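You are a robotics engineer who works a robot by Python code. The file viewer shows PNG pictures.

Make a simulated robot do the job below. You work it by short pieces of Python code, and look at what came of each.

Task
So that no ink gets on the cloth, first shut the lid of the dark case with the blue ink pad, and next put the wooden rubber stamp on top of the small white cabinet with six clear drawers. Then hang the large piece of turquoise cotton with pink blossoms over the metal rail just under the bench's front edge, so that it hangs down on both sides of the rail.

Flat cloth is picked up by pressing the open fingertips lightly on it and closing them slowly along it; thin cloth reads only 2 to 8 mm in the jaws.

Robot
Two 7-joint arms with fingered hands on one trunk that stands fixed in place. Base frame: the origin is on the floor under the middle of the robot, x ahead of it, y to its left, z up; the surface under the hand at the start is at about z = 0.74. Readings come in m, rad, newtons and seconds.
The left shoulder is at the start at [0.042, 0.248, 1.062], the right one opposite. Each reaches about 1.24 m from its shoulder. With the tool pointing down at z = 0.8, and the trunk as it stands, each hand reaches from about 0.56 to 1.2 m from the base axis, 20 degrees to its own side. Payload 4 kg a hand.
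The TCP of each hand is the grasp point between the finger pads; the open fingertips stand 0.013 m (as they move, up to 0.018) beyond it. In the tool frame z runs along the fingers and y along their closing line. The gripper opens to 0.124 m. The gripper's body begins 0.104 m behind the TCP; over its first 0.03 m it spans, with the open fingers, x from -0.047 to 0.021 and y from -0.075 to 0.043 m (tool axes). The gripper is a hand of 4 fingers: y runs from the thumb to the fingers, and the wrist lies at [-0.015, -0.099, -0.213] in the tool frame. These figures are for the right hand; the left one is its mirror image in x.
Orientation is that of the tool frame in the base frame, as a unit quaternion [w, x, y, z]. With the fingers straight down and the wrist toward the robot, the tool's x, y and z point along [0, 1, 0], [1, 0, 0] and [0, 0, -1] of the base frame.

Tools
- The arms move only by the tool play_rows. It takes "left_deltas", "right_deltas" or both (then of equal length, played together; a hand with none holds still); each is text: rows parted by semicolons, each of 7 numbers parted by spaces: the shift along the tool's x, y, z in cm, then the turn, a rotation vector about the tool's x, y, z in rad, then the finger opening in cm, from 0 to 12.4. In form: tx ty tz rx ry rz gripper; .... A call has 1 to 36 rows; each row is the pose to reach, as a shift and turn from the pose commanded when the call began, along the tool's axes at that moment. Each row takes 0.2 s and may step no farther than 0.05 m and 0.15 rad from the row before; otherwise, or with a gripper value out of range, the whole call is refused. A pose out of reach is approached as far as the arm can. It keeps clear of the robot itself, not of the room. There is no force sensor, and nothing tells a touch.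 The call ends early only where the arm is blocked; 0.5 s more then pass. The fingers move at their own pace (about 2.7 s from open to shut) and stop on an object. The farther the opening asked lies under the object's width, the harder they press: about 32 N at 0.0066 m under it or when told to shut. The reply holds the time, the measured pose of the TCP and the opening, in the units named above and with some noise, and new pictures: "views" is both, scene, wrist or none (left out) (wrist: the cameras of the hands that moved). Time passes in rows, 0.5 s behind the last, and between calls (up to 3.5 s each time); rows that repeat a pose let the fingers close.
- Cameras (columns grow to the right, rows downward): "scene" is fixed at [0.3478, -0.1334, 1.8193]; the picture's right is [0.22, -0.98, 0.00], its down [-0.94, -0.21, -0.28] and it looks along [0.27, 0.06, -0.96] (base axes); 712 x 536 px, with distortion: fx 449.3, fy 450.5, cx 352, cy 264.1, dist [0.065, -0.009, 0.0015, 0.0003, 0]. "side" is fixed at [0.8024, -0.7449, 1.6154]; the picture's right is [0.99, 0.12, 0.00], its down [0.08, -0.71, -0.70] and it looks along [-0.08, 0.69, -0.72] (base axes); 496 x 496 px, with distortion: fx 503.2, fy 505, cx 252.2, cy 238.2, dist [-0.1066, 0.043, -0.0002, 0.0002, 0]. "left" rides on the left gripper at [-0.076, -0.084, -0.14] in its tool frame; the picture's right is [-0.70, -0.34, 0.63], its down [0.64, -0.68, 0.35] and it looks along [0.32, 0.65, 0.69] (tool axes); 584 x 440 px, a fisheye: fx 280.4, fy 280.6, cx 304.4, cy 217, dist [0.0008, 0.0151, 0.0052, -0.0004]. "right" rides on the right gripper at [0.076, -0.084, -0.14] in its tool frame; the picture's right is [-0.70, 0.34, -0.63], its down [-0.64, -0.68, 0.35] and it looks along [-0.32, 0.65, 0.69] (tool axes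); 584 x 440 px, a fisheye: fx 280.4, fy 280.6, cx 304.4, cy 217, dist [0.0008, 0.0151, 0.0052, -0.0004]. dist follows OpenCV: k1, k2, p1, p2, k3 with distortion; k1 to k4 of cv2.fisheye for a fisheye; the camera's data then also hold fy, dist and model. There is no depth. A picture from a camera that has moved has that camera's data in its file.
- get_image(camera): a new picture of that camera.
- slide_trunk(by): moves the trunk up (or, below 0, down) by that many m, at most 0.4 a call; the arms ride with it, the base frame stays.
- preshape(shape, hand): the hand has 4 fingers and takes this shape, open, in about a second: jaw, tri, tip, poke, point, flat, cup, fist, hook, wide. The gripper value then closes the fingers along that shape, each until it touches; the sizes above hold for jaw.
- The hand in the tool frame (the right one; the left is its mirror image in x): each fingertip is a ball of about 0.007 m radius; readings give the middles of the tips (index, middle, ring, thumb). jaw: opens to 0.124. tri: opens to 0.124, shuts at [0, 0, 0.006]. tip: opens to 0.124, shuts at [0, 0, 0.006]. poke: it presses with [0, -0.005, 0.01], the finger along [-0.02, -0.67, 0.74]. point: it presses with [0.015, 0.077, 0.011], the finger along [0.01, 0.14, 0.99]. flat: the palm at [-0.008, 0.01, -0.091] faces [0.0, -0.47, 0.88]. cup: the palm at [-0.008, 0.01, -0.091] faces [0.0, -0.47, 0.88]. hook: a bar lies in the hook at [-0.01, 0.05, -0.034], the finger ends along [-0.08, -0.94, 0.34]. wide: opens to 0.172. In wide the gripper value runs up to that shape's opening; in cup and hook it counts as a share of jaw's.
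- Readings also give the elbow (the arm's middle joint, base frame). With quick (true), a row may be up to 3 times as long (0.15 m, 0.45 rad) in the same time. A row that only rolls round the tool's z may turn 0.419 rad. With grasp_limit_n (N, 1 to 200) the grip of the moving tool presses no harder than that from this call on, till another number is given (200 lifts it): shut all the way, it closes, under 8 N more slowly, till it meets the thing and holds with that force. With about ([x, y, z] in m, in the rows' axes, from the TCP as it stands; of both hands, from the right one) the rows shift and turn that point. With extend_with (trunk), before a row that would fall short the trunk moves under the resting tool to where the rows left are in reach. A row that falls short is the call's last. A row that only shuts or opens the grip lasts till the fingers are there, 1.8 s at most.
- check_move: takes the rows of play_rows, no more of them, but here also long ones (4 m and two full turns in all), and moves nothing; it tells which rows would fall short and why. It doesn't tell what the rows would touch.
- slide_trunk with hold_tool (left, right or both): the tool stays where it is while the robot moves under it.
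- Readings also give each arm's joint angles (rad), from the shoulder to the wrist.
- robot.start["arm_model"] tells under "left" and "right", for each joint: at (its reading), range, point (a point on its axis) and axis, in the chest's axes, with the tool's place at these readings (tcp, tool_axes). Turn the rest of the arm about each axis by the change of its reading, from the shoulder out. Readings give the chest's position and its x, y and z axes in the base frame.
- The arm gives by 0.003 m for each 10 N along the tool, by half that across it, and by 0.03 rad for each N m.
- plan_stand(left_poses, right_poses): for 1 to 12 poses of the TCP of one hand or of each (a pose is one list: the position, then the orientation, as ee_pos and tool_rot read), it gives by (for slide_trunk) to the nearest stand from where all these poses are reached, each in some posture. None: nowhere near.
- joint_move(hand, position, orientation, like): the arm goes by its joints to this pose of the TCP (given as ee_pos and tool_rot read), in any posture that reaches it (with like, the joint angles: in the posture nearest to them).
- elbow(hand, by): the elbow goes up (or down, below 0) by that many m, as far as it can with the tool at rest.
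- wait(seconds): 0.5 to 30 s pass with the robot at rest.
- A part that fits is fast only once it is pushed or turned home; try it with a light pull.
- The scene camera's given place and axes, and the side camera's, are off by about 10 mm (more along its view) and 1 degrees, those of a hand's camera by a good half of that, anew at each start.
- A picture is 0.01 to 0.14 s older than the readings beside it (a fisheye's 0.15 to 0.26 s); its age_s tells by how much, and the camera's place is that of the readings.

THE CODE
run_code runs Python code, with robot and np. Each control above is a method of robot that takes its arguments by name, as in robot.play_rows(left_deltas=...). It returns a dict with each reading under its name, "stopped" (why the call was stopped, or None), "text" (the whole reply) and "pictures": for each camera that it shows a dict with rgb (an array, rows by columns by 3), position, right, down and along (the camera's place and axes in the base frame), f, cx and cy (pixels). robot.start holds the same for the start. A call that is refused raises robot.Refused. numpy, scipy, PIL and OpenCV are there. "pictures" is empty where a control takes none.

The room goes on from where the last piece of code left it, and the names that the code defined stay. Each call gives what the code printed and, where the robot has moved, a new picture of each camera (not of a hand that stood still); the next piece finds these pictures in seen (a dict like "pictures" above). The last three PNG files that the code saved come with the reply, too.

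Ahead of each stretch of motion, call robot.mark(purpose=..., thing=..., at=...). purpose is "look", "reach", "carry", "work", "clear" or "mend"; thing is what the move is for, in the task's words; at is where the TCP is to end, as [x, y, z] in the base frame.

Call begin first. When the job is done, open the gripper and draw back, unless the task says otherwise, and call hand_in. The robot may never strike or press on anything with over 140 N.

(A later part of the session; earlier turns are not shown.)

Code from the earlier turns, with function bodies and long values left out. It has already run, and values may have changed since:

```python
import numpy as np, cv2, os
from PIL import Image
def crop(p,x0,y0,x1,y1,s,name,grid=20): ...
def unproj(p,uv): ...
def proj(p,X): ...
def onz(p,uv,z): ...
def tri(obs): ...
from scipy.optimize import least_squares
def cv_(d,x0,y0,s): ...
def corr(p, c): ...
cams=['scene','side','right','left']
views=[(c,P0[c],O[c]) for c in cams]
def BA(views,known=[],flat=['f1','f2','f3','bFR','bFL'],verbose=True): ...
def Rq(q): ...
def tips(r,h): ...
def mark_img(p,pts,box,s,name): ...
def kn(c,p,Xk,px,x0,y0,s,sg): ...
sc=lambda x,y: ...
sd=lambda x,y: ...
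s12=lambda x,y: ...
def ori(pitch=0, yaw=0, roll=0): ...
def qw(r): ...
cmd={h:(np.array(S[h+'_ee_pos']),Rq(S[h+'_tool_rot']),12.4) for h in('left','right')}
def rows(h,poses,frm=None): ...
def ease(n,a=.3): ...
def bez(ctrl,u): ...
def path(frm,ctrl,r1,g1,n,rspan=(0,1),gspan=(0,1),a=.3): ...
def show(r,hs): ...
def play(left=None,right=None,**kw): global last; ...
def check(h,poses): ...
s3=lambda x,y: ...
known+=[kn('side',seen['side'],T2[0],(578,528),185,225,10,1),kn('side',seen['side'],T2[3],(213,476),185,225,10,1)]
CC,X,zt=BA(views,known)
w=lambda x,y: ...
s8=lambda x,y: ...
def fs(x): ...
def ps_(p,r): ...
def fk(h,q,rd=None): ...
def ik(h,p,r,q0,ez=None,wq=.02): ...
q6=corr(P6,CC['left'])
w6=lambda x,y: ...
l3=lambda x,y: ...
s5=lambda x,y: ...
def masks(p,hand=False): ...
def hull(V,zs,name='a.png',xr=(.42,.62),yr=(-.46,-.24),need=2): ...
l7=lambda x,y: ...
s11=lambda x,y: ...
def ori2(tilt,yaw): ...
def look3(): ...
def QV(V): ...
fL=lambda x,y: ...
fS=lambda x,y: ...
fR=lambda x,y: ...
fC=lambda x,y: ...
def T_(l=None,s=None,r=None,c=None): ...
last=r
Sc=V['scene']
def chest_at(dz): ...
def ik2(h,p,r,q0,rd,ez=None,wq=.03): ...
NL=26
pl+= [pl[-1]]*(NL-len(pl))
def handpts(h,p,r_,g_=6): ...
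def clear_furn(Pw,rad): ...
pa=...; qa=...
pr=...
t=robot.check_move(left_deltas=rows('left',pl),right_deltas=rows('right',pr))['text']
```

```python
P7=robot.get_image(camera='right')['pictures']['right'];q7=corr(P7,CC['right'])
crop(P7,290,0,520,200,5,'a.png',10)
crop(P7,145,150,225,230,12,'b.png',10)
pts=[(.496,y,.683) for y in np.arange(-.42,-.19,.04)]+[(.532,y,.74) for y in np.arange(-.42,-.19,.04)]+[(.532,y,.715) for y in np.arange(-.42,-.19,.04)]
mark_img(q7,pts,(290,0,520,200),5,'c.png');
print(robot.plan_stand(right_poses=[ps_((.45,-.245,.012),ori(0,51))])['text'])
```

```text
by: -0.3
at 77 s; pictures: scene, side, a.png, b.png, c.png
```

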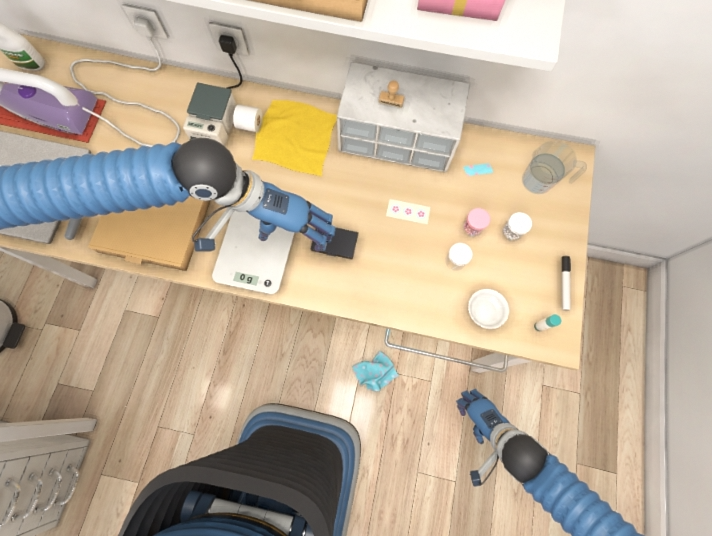

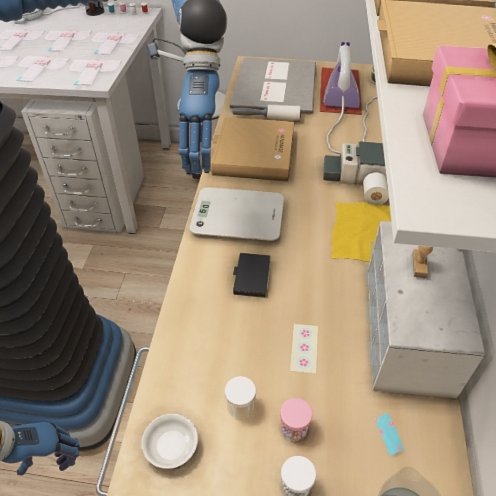

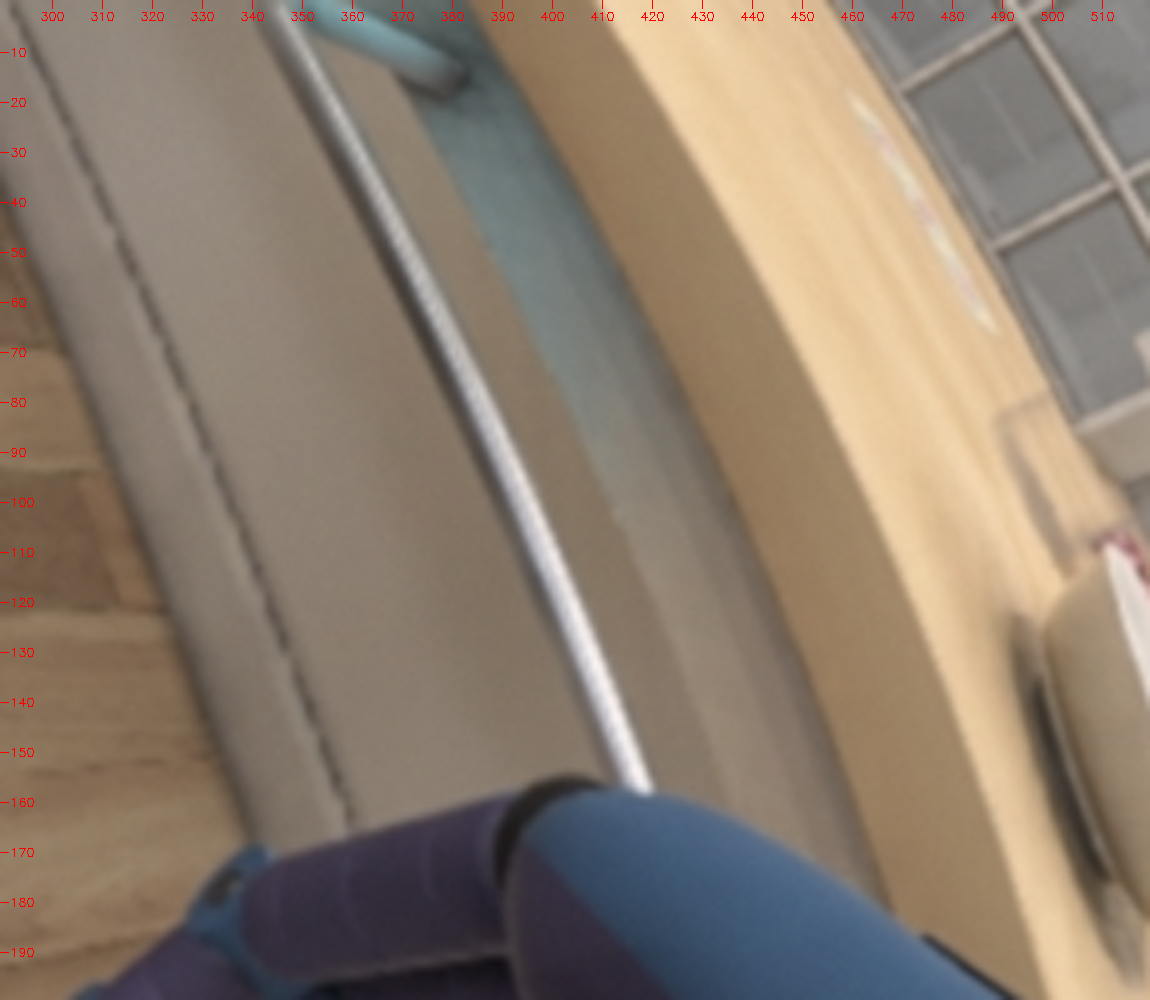

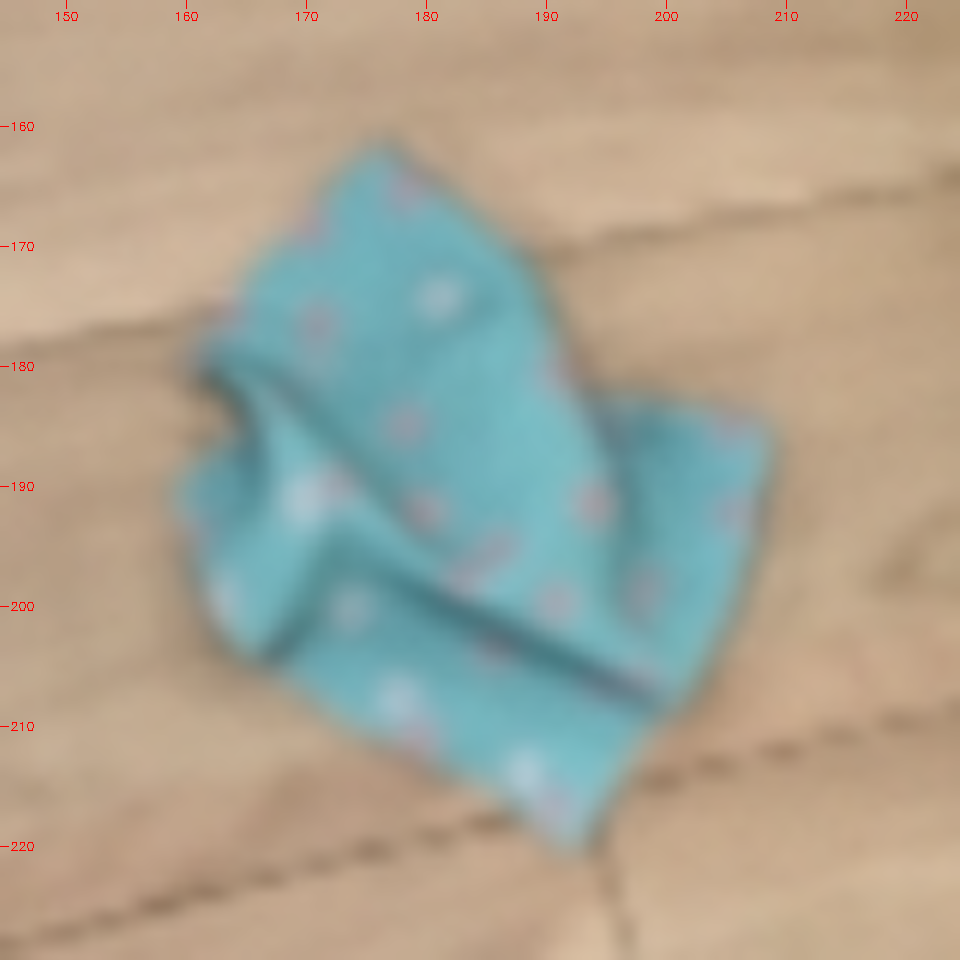

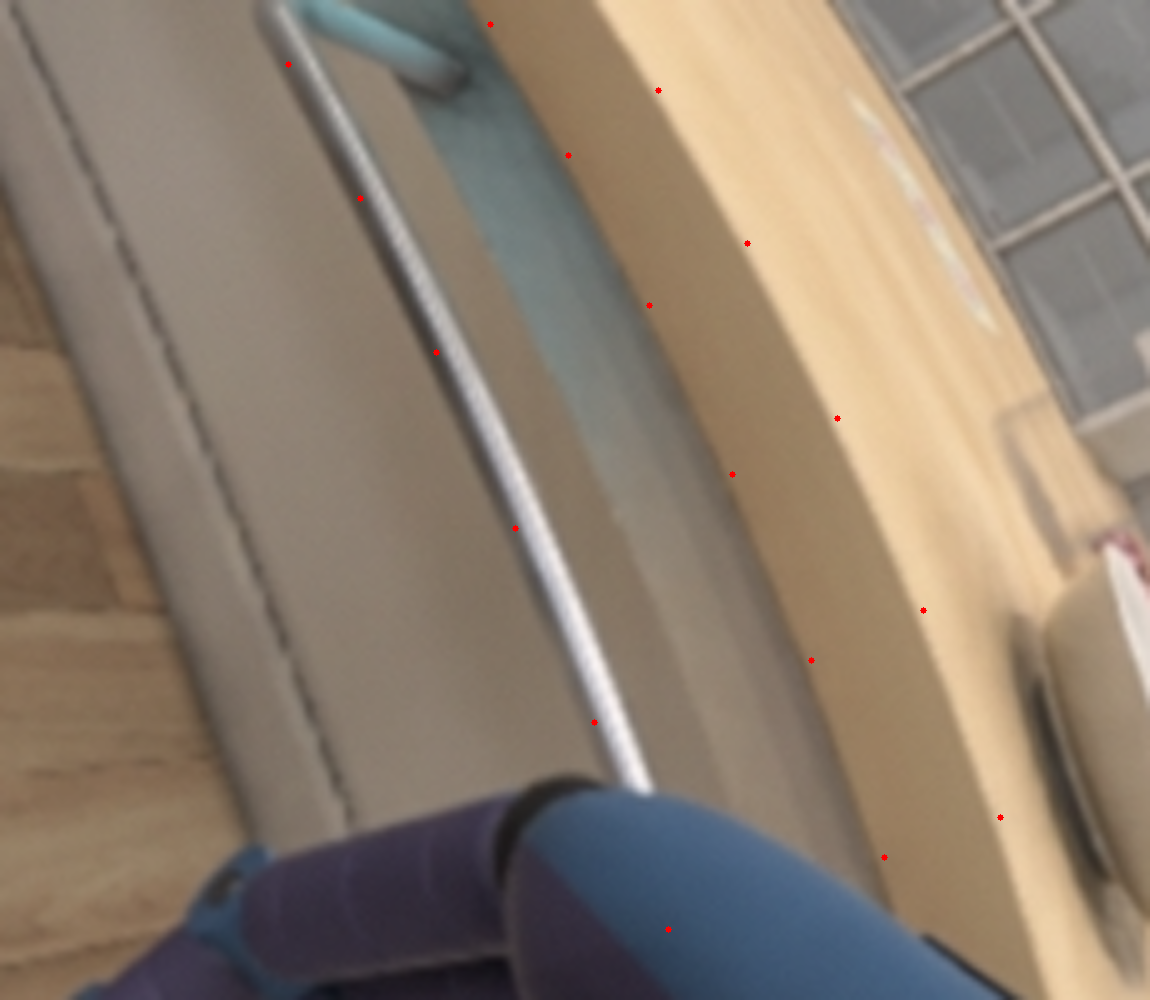

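```python
robot.mark(purpose='mend',thing='large turquoise cloth on the floor',at=[0.355,-0.45,0.36])
r=robot.slide_trunk(by=-0.28,hold_tool='left');last=r;print(r['text'])
cmd['right']=(np.array(r['right_ee_pos']),Rq(r['right_tool_rot']),5.5)
qa=np.array(last['right_joint angles'])
tgt=np.array([.435,-.265,.11]);qb,e,J=ik2('right',tgt,ori(0,51),np.array([.5,.9,-1.3,1.6,.4,-.3,.3]),last);print('  tgt',qb.round(2),e,J[3])
for u in np.linspace(0,1,11):
    p,r_,J=fk('right',qa+(qb-qa)*u);Bp,rb=handpts('right',p,r_,6)
    db=np.min(np.linalg.norm(Bp-np.clip(Bp,[-.5,-.22,0],[.28,.22,.9]),axis=1)-rb)
    print(p,'furn %.3f base %.3f'%(clear_furn(Bp,rb),db),J[3].round(2))
```

```text
time_s: 81.9
left_ee_pos: [0.6003, 0.0277, 1.0405]
left_tool_rot: [0.001, 0.999, 0.042, 0.0]
left_grip_width: 0.0906
left_shape: jaw
left_fingertips: [[-0.0085, 0.0524, 0.0052], [0.0087, 0.0514, 0.0048], [0.025, 0.052, 0.0004], [0.0011, -0.0543, 0.0075]]
left_joint angles: [2.044, 0.656, -1.091, 1.937, 1.979, -1.401, -0.079]
left_elbow: [0.4983, 0.5401, 1.024]
right_ee_pos: [0.3557, -0.4492, 0.3635]
right_tool_rot: [-0.041, 0.46, 0.884, -0.078]
right_grip_width: 0.0554
right_shape: jaw
right_fingertips: [[0.0084, 0.0341, 0.0047], [-0.0097, 0.0337, 0.0057], [-0.025, 0.0356, 0.0003], [0.0011, -0.0357, 0.0064]]
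right_joint angles: [0.269, 1.604, -0.93, 2.279, -2.695, 0.45, -2.466]
right_elbow: [0.0961, -0.7702, 0.9267]
trunk travel left (down, up): [-0.115, 0.363]
chest position: [0.0392, -0.0025, 0.948]
chest axes: [[0.9507, 0.0007, -0.3102], [0.0, 1.0, 0.0022], [0.3102, -0.0021, 0.9507]]
  tgt [ 0.56  0.96 -1.28  1.75  0.4  -0.32  0.28] 6.01378944991901e-06 [ 0.1634 -0.6549  0.6247]
[ 0.3541 -0.4485  0.3686] furn 0.148 base 0.175 [ 0.09 -0.77  0.93]
[ 0.338  -0.3906  0.3556] furn 0.158 base 0.139 [ 0.09 -0.77  0.89]
[ 0.3493 -0.3376  0.3585] furn 0.171 base 0.107 [ 0.09 -0.76  0.86]
[ 0.3837 -0.302   0.3649] furn 0.157 base 0.097 [ 0.1  -0.76  0.83]
[ 0.4306 -0.2887  0.3625] furn 0.182 base 0.143 [ 0.1  -0.75  0.79]
[ 0.4757 -0.2946  0.3427] furn 0.223 base 0.143 [ 0.11 -0.74  0.76]
[ 0.5067 -0.3099  0.3038] furn 0.243 base 0.135 [ 0.12 -0.73  0.73]
[ 0.5159 -0.3225  0.251 ] furn 0.264 base 0.146 [ 0.13 -0.71  0.7 ]
[ 0.5027 -0.3221  0.1941] furn 0.284 base 0.136 [ 0.14 -0.69  0.67]
[ 0.4726 -0.3029  0.1443] furn 0.303 base 0.113 [ 0.15 -0.68  0.65]
[ 0.435 -0.265  0.11 ] furn 0.322 base 0.051 [ 0.16 -0.65  0.62]
at 82 s; pictures: scene, right, side
```

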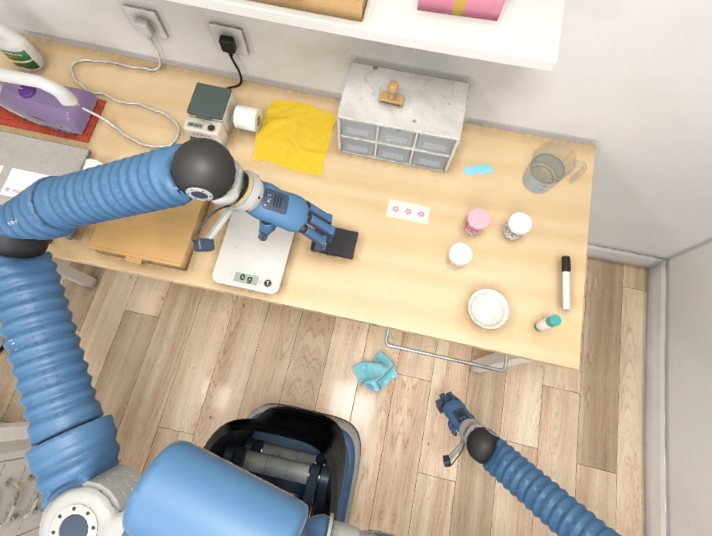

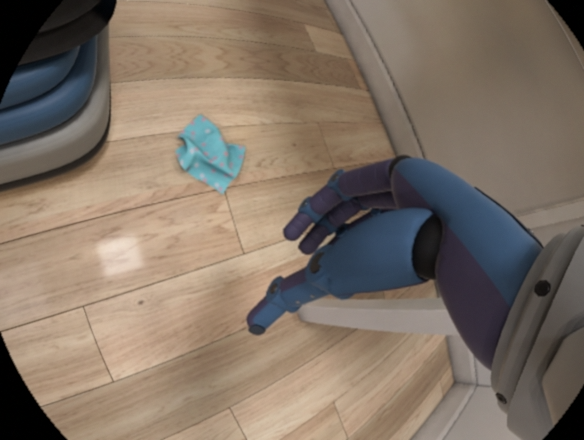

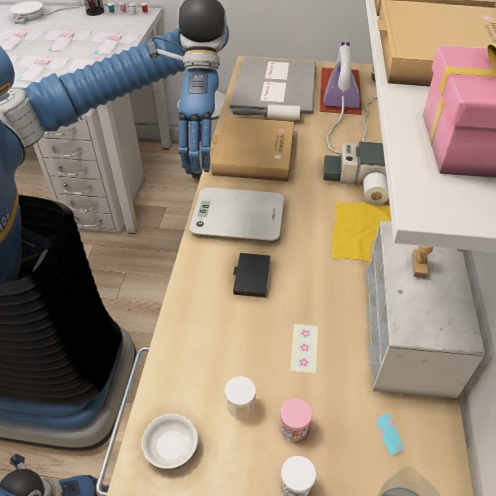

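```python
P8=robot.get_image(camera='right')['pictures']['right'];q8=corr(P8,CC['right'])
crop(P8,165,105,255,200,11,'a.png',10)
def ortho(ps,c,half,z,name=None,res=.0003):
    xs=np.arange(c[0]+half,c[0]-half,-res);ys=np.arange(c[1]+half,c[1]-half,-res);YY,XX=np.meshgrid(ys,xs);out=[]
    for p in ps:
        uv=proj(p,np.stack([XX.ravel(),YY.ravel(),np.full(XX.size,z)],1)).astype(np.float32)
        im=cv2.remap(np.ascontiguousarray(p['rgb']),uv[:,0].reshape(XX.shape),uv[:,1].reshape(XX.shape),cv2.INTER_CUBIC)
        for x in np.arange(np.ceil((c[0]-half)*50)/50,c[0]+half,.02):
            v=int((c[0]+half-x)/res);cv2.line(im,(0,v),(8,v),(255,0,0),1);cv2.putText(im,'%.2f'%x,(10,v+4),0,.4,(255,0,0),1)
        for y in np.arange(np.ceil((c[1]-half)*50)/50,c[1]+half,.02):
            u=int((c[1]+half-y)/res);cv2.line(im,(u,0),(u,8),(255,0,0),1);cv2.putText(im,'%.2f'%y,(u-20,20),0,.4,(255,0,0),1)
        out.append(im)
    im=np.concatenate(out,1)
    if name:Image.fromarray(im).save(name)
    return im
ortho([q8,corr(seen['scene'],CC['scene'])],(.475,-.22),.11,.004,'b.png');
ortho([q6],(.58,-.21),.12,.739,'c.png');
```

```text
at 82 s; pictures: a.png, b.png, c.png
```

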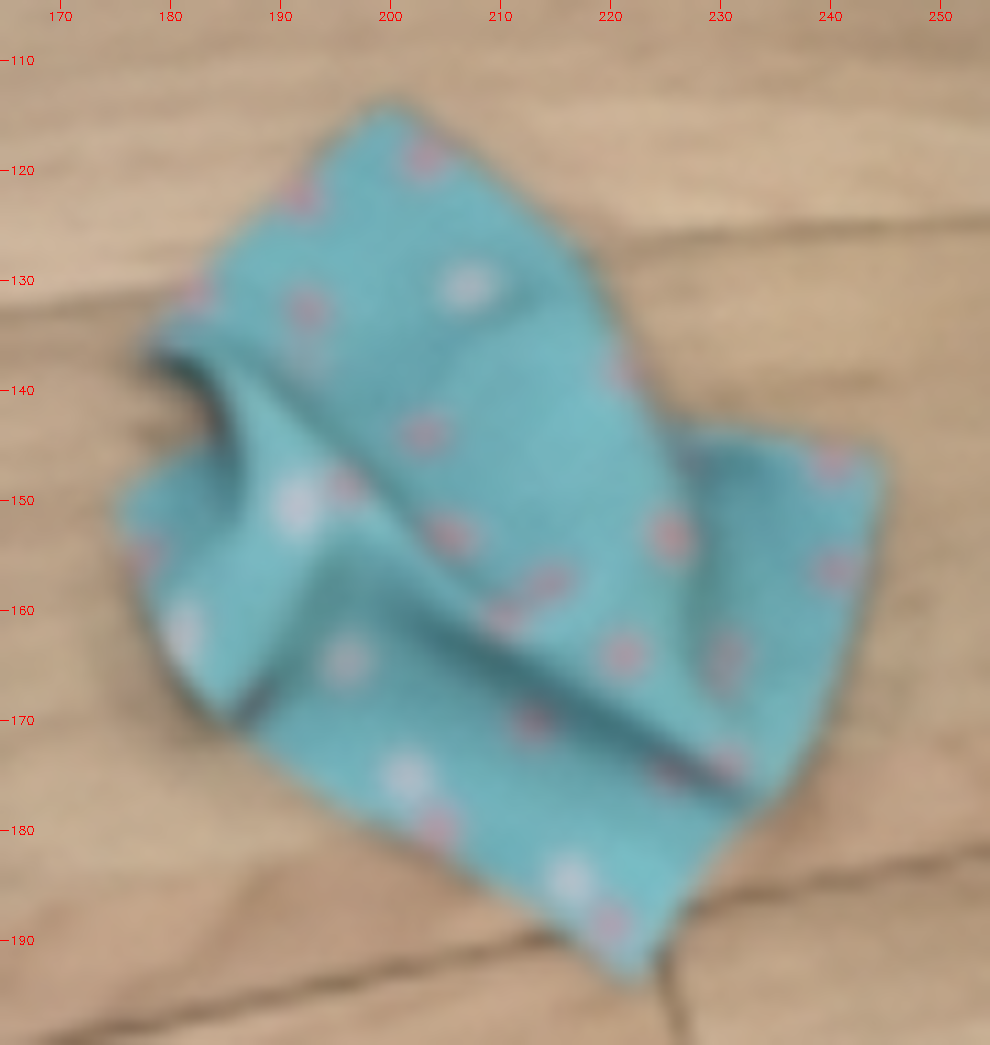

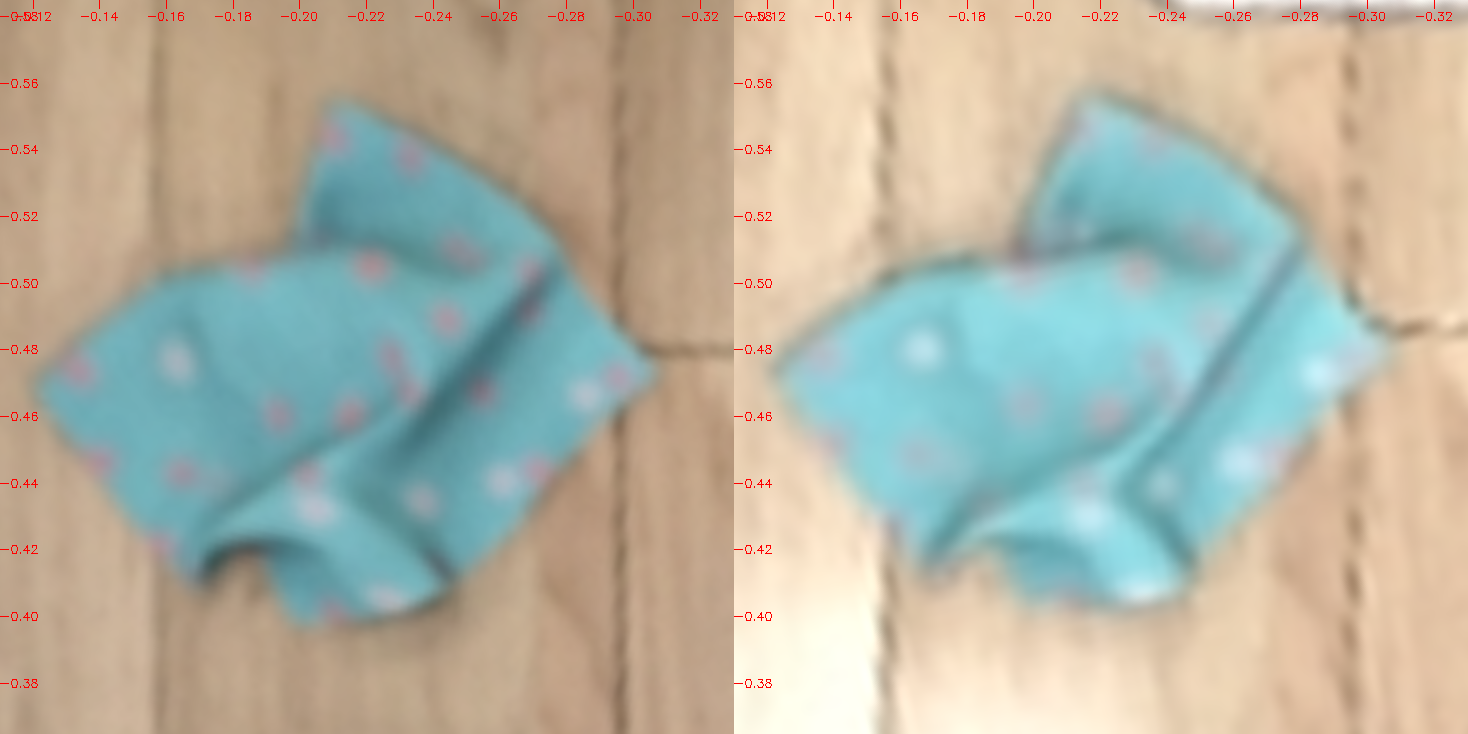

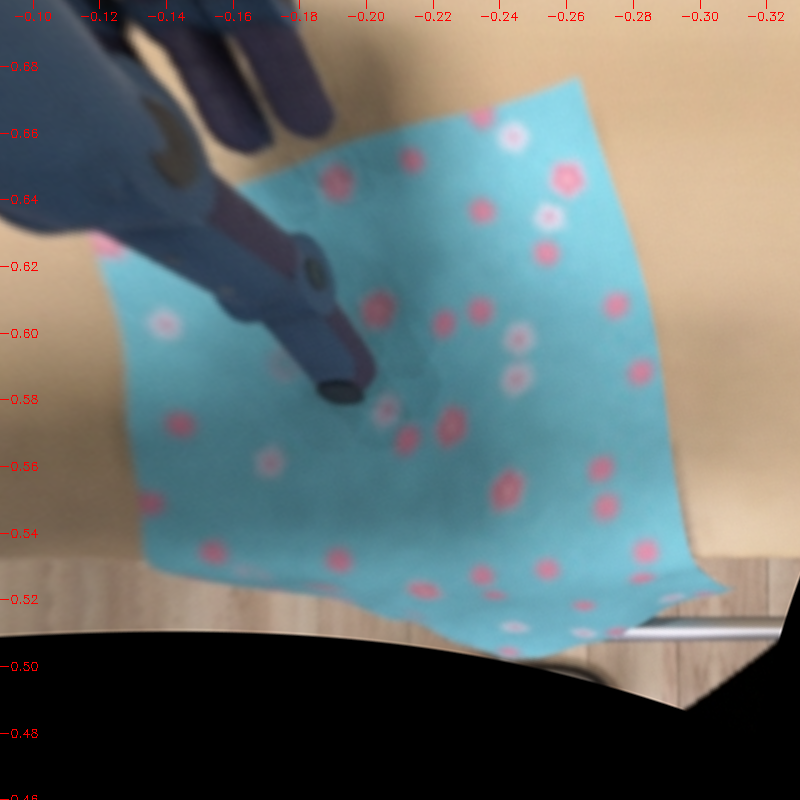

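```python
tgt=np.array([.453,-.238,.085]);Rf=ori(0,49)
qb,e,J=ik2('right',tgt,Rf,np.array([.5,.9,-1.3,1.6,.4,-.3,.3]),last);print(qb,e)
robot.mark(purpose='mend',thing='large turquoise cloth on the floor',at=tgt.tolist())
r=robot.joint_move(hand='right',position=tgt.tolist(),orientation=qw(Rf),like=qb.tolist());last=r
cmd['right']=(tgt,Rf,5.5);show(r,['right']);print(r['text'])
P9=robot.get_image(camera='right')['pictures']['right'];q9=corr(P9,CC['right'])
crop(P9,80,130,340,400,4,'a.png',20)
ortho([q9,q8],(.475,-.22),.11,.004,'b.png');
```

```text
[ 0.5513  0.8775 -1.2469  1.6788  0.3755 -0.3407  0.3039] 5.897113328882821e-06
t 87.1 stopped None
right pos [ 0.4534 -0.237   0.0853] err [0.0004 0.001  0.0003] roterr [-0.0026 -0.0012  0.0006] grip 0.0557
 tips [[0.4694, -0.2058, 0.0805], [0.4828, -0.2179, 0.0796], [0.4956, -0.2265, 0.085], [0.4292, -0.2633, 0.0789]] 
 tool tips [[0.0084, 0.0341, 0.0047], [-0.0097, 0.0337, 0.0057], [-0.025, 0.0356, 0.0003], [0.0011, -0.0357, 0.0064]] 
 elbow [0.1651, -0.6289, 0.593] q [0.536, 0.883, -1.222, 1.7, 0.37, -0.354, 0.295]
time_s: 87.1
left_ee_pos: [0.5996, 0.0277, 1.0399]
left_tool_rot: [0.001, 0.999, 0.042, -0.001]
left_grip_width: 0.0906
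left_shape: jaw
left_fingertips: [[-0.0085, 0.0524, 0.0052], [0.0087, 0.0514, 0.0048], [0.025, 0.052, 0.0004], [0.0011, -0.0543, 0.0075]]
left_joint angles: [2.047, 0.653, -1.091, 1.936, 1.979, -1.403, -0.077]
left_elbow: [0.4956, 0.5385, 1.0239]
right_ee_pos: [0.4534, -0.237, 0.0853]
right_tool_rot: [0.001, 0.35, 0.937, -0.001]
right_grip_width: 0.0557
right_shape: jaw
right_fingertips: [[0.0084, 0.0341, 0.0047], [-0.0097, 0.0337, 0.0057], [-0.025, 0.0356, 0.0003], [0.0011, -0.0357, 0.0064]]
right_joint angles: [0.536, 0.883, -1.222, 1.7, 0.37, -0.354, 0.295]
right_elbow: [0.1651, -0.6289, 0.593]
trunk travel left (down, up): [-0.115, 0.363]
chest position: [0.0403, -0.0002, 0.9469]
chest axes: [[0.9497, 0.0004, -0.3131], [0.0, 1.0, 0.0011], [0.3131, -0.001, 0.9497]]
at 87 s; pictures: scene, right, side, a.png, b.png
```

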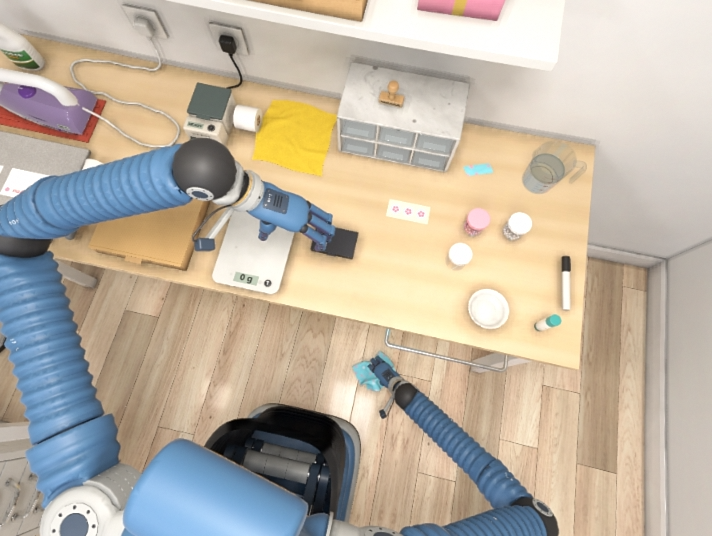

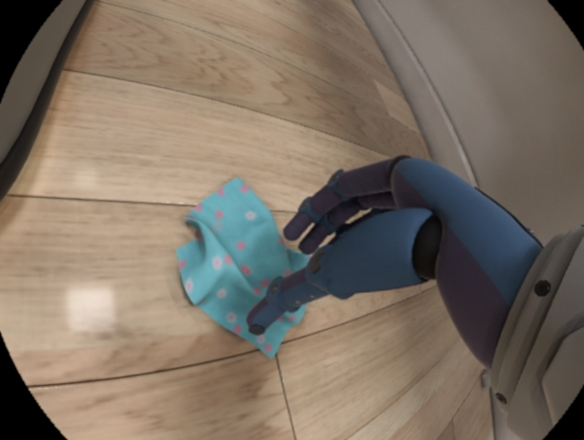

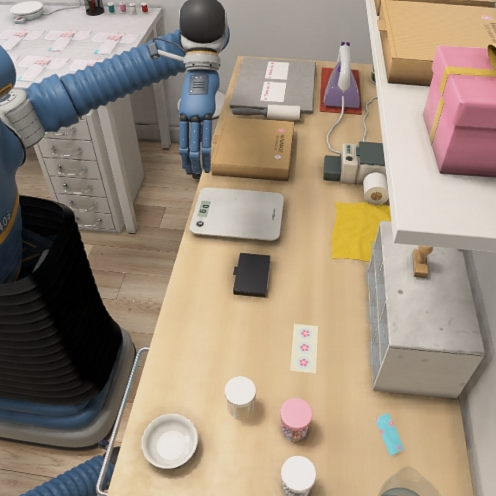

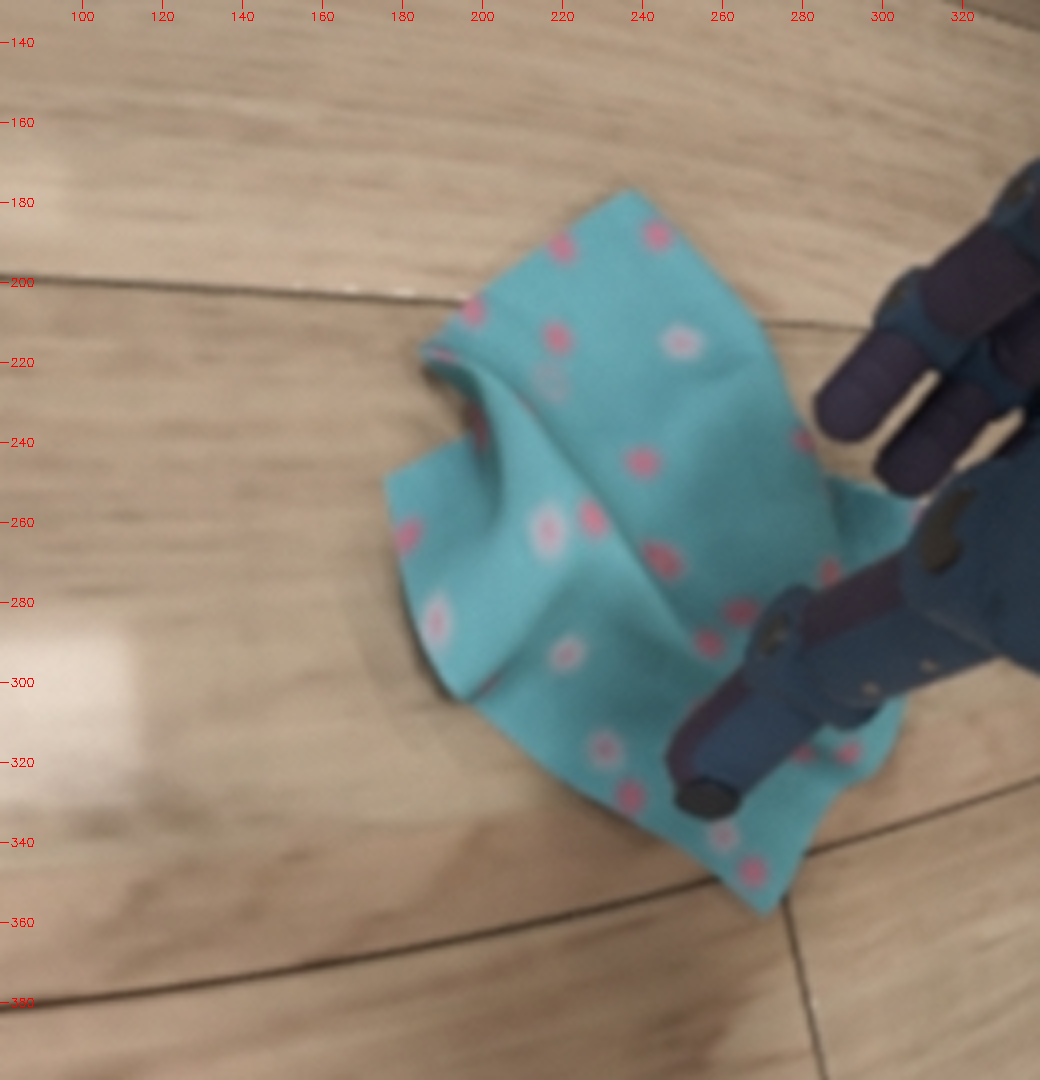

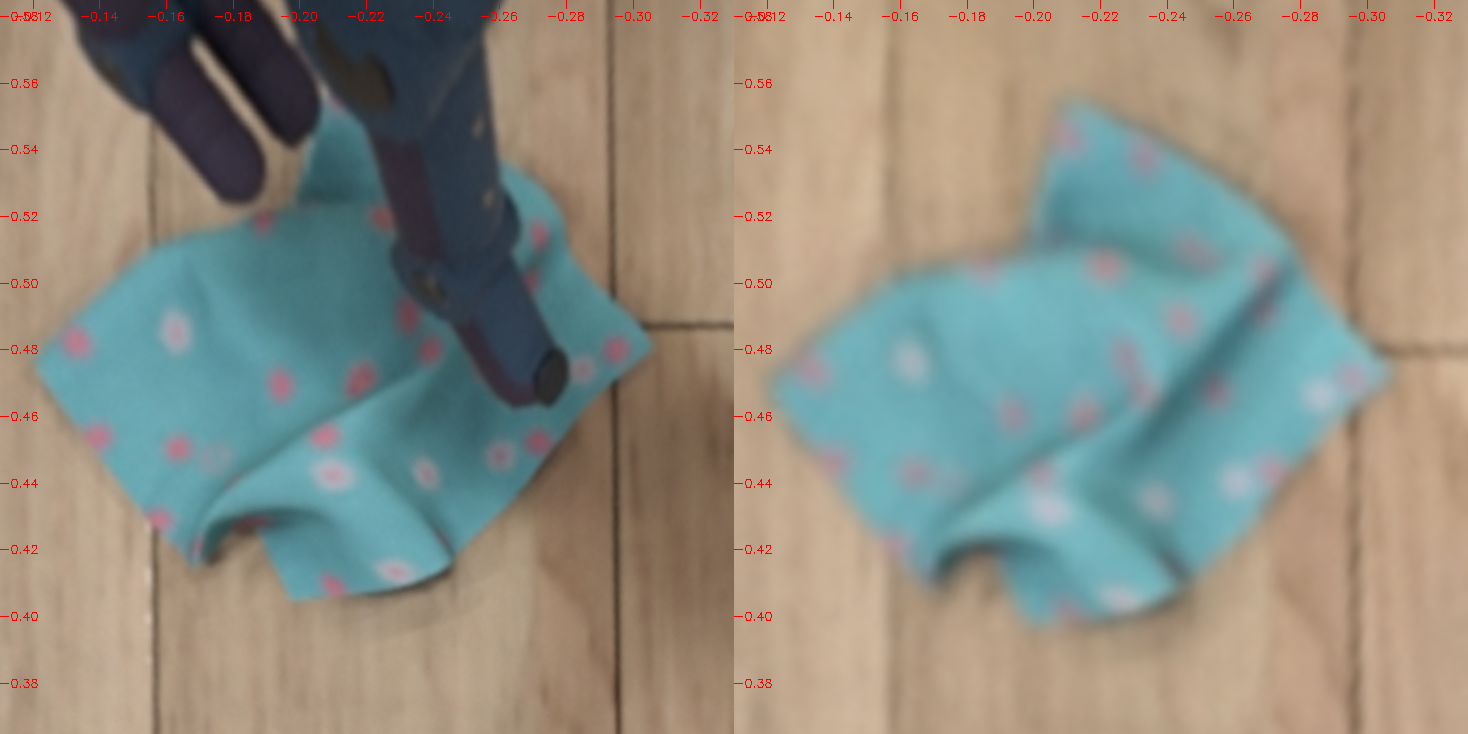

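```python
F9=cv_(dict(Tj=(783,876),kR=(768,913),k1=(753,872),k2=(630,796),k3=(604,749),k4=(567,654),k5=(548,531),k6=(594,518),k7=(643,462),k8=(682,343),k9=(557,339),k10=(657,235),k11=(561,247),k12=(662,560),k13=(709,643),k14=(742,611),k15=(407,537),k16=(436,620),k17=(848,753),k18=(829,573)),80,130,4)
F8=cv_(dict(Tj=(659,926),kR=(634,990),k1=(608,925),k2=(438,828),k3=(407,776),k4=(345,662),k5=(298,506),k6=(345,485),k7=(425,435),k8=(468,286),k9=(309,314),k10=(426,157),k11=(301,195),k12=(451,537),k13=(505,619),k14=(550,582),k15=(145,557),k16=(183,635),k17=(729,764),k18=(671,537)),165,105,11)
F7=cv_(dict(Tj=(597,808),k1=(555,812),k2=(420,738),k3=(398,700),k4=(351,608),k5=(303,502),k6=(337,483),k7=(407,426),k8=(439,297),k9=(319,327),k10=(408,188),k11=(312,226),k12=(426,513),k18=(595,502)),145,150,12)
FS=cv_(dict(Tj=(752,508),k1=(722,526),k2=(626,611),k3=(593,609),k4=(514,614),k5=(433,626),k6=(441,597),k7=(398,503),k8=(310,424),k9=(281,527),k10=(212,412),k12=(474,528),k16=(474,716),k18=(531,394)),340,335,13)
views2=views+[('right',P9,F9),('right',P8,F8),('right',P7,F7),('scene',Sc,FS)]
T9=tips(last,'right')
known2=known+[kn('right',P9,T9[0],(845,411),80,130,4,1.5),kn('right',P9,T9[1],(905,466),80,130,4,1.5)]
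def BA2(views,known):
    names=sorted({k for c,p,o in views for k in o});names=[n for n in names if sum(n in o for c,p,o in views)>1]
    X0=[tri([(p,o[n]) for c,p,o in views if n in o])[0] for n in names];nv=len(views);nb=25+6*nv
    idx=[[names.index(n) for n in names if n in o] for c,p,o in views];ob=[np.array([o[n] for n in names if n in o]) for c,p,o in views]
    def res(x):
        C=x[:24].reshape(4,6);zt=x[24];D=x[25:nb].reshape(-1,6);X=x[nb:].reshape(-1,3);r=[]
        for i,(c,p,o) in enumerate(views):
            r.append(((proj(corr(p,C[cams.index(c)]+D[i]),X[idx[i]])-ob[i])/0.5).ravel())
            r.append(D[i]/(np.array([.0012]*3+[.003]*3) if c in('left','right') else 1e-5))
        for c,p,Xk,uv,sg in known: r.append((proj(corr(p,C[cams.index(c)]),Xk)[0]-uv)/sg)
        for i,c in enumerate(cams):
            k=1 if i<2 else .55
            r.append(C[i,:3]/(np.array([.006,.006,.010])*k));r.append(C[i,3:]/(.011*k))
        r.append([(X[names.index(n),2]-zt)/.001 for n in['f1','f2','f3','bFR','bFL']]+[(zt-.74)/.002,X[names.index('Tj'),2]/.0005])
        return np.concatenate(r)
    s=least_squares(res,np.r_[np.zeros(24),.74,np.zeros(6*nv),np.ravel(X0)],loss='soft_l1',f_scale=2.,x_scale='jac')
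    print(s.cost,s.x[24]);return dict(zip(cams,s.x[:24].reshape(4,6))),dict(zip(names,s.x[nb:].reshape(-1,3))),s.x[25:nb].reshape(-1,6)
CC2,X2,DD=BA2(views2,known2)
for c in cams:print(c,CC2[c])
print(DD[-4:])
for n in X2:
    if n[0]=='k' or n in('Tj','rail','dot','b1'):print(n,X2[n])
```

```text
59.067892297890225 0.7401852075955441
scene [ 0.007   0.0062 -0.0117  0.015   0.0052  0.0016]
side [-0.002  -0.0034  0.0092 -0.0042 -0.0006 -0.0048]
right [ 0.0055  0.0008 -0.0064 -0.0051 -0.0019 -0.0039]
left [-0.0021 -0.0004  0.0074  0.0039 -0.002   0.003 ]
[[-0.0016  0.0001 -0.0005 -0.0005 -0.0018  0.0017]
 [ 0.0009 -0.0005  0.0002  0.0016  0.0033  0.    ]
 [ 0.0001  0.0004  0.0003 -0.0021  0.0012 -0.0007]
 [-0.     -0.      0.      0.     -0.     -0.    ]]
Tj [ 0.4867 -0.2989  0.    ]
b1 [ 0.5517 -0.2418  0.7412]
dot [ 0.9987 -0.1535  0.8991]
k1 [ 0.4779 -0.2959  0.0005]
k10 [ 0.4783 -0.1354  0.0059]
k11 [ 0.4538 -0.1377 -0.0016]
k12 [ 0.4613 -0.2206  0.0147]
k13 [ 0.4647 -0.241   0.0229]
k14 [ 0.4757 -0.2347  0.0213]
k15 [ 0.4065 -0.2106  0.0027]
k16 [ 0.4082 -0.2295  0.0106]
k17 [ 0.506  -0.272   0.0096]
k18 [ 0.5026 -0.2282  0.0204]
k2 [ 0.4488 -0.2717  0.0033]
k3 [ 0.4464 -0.2604 -0.0002]
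k4 [ 0.4389 -0.2384  0.0053]
k5 [ 0.4301 -0.2146  0.0247]
k6 [ 0.4382 -0.2135  0.0303]
k7 [ 0.4637 -0.1964  0.0086]
k8 [ 0.4802 -0.1656  0.0074]
k9 [ 0.4497 -0.1633 -0.0007]
kR [ 0.4816 -0.3075 -0.0029]
knob [0.6005 0.0009 0.7922]
rail [ 0.5    -0.4944  0.6861]
at 87 s; pictures: none, as the robot has not moved
```

```python
CC=CC2
Gf=np.array([.452,-.2325,.0175]);Rf2=ori(0,46)
robot.mark(purpose='mend',thing='pinch the large turquoise cloth on the floor',at=Gf.tolist())
ps=path(cmd['right'],[Gf],Rf2,4.2,8,gspan=(0,.5))+[(Gf,Rf2,g_) for g_ in(3.6,3.0,2.4,1.8,1.3,.9,.5,.1)]
r=play(right=ps,grasp_limit_n=5)
P10=robot.get_image(camera='right')['pictures']['right']
crop(P10,110,130,370,390,4,'a.png',20)
```

```text
t 92.5 stopped None
right pos [ 0.4507 -0.2317  0.0187] err [-0.0013  0.0008  0.0012] roterr [ 0.0019 -0.0007  0.0017] grip 0.003
 tips [[0.4515, -0.2192, 0.0135], [0.464, -0.2302, 0.0147], [0.4723, -0.2459, 0.0194], [0.447, -0.2353, 0.0116]] 
 tool tips [[0.0081, 0.0096, 0.0052], [-0.0085, 0.0103, 0.004], [-0.0254, 0.0048, -0.0007], [0.0002, -0.0052, 0.0071]] 
 elbow [0.1522, -0.5877, 0.5485] q [0.478, 0.775, -1.173, 1.529, 0.318, -0.283, 0.302]
at 93 s; pictures: scene, right, side, a.png
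```

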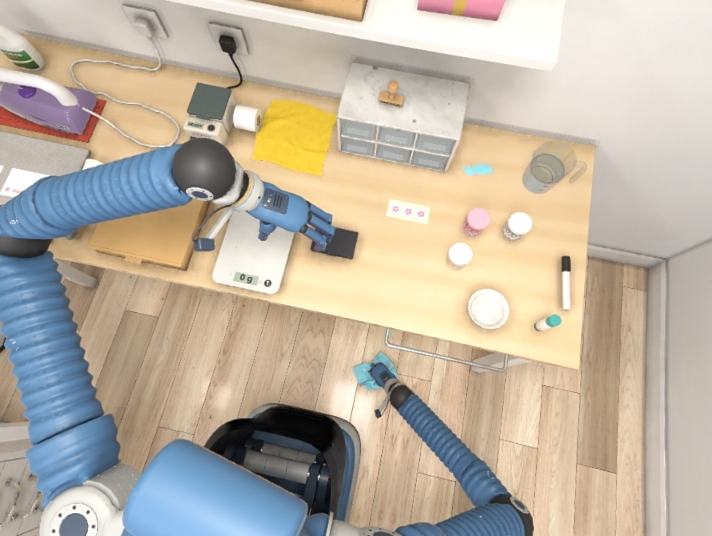

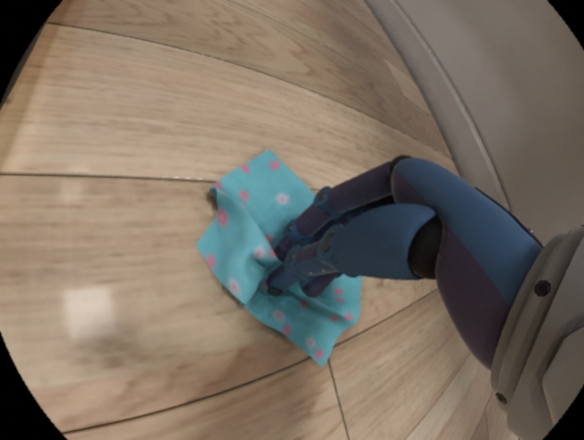

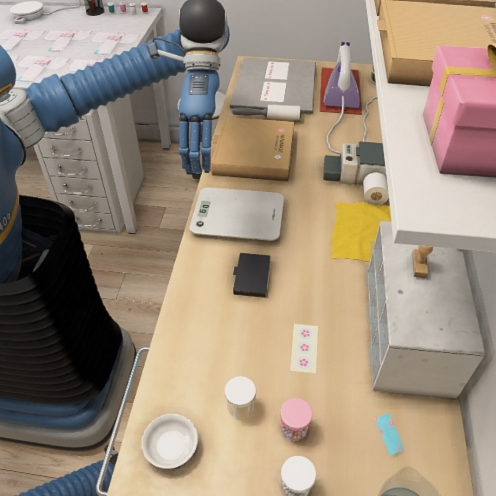

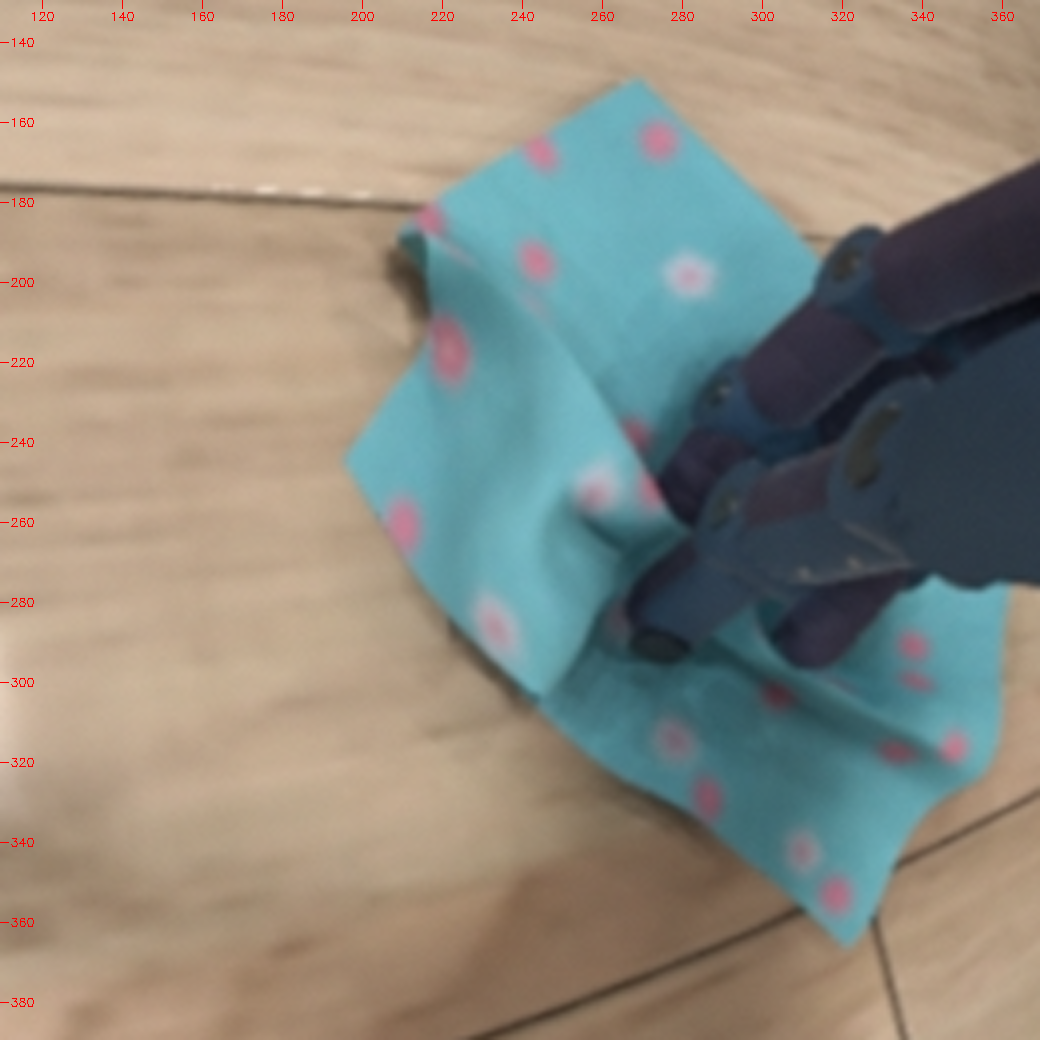

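```python
U1=np.array([.415,-.29,.22])
robot.mark(purpose='mend',thing='lift the large turquoise cloth from the floor',at=U1.tolist())
r=play(right=path(cmd['right'],[(0.452,-.2325,.13),U1],Rf2,.1,12,a=.4))
P11=robot.get_image(camera='right')['pictures']['right']
crop(P11,110,130,400,440,3,'a.png',20)
crop(robot.get_image(camera='scene')['pictures']['scene'],350,340,450,440,10,'b.png',10)
```

```text
t 95.2 stopped None
right pos [ 0.4164 -0.2918  0.2199] err [ 0.0014 -0.0018 -0.0001] roterr [ 0.0011 -0.0026  0.0017] grip 0.0034
 tips [[0.4172, -0.2793, 0.2147], [0.4284, -0.2916, 0.2155], [0.438, -0.306, 0.2206], [0.4127, -0.2954, 0.2128]] 
 tool tips [[0.0081, 0.0096, 0.0052], [-0.0085, 0.0085, 0.0044], [-0.0254, 0.0048, -0.0007], [0.0002, -0.0052, 0.0071]] 
 elbow [0.1163, -0.7056, 0.6887] q [0.417, 1.131, -1.079, 2.035, 0.347, -0.45, 0.408]
at 96 s; pictures: scene, right, side, a.png, b.png
```

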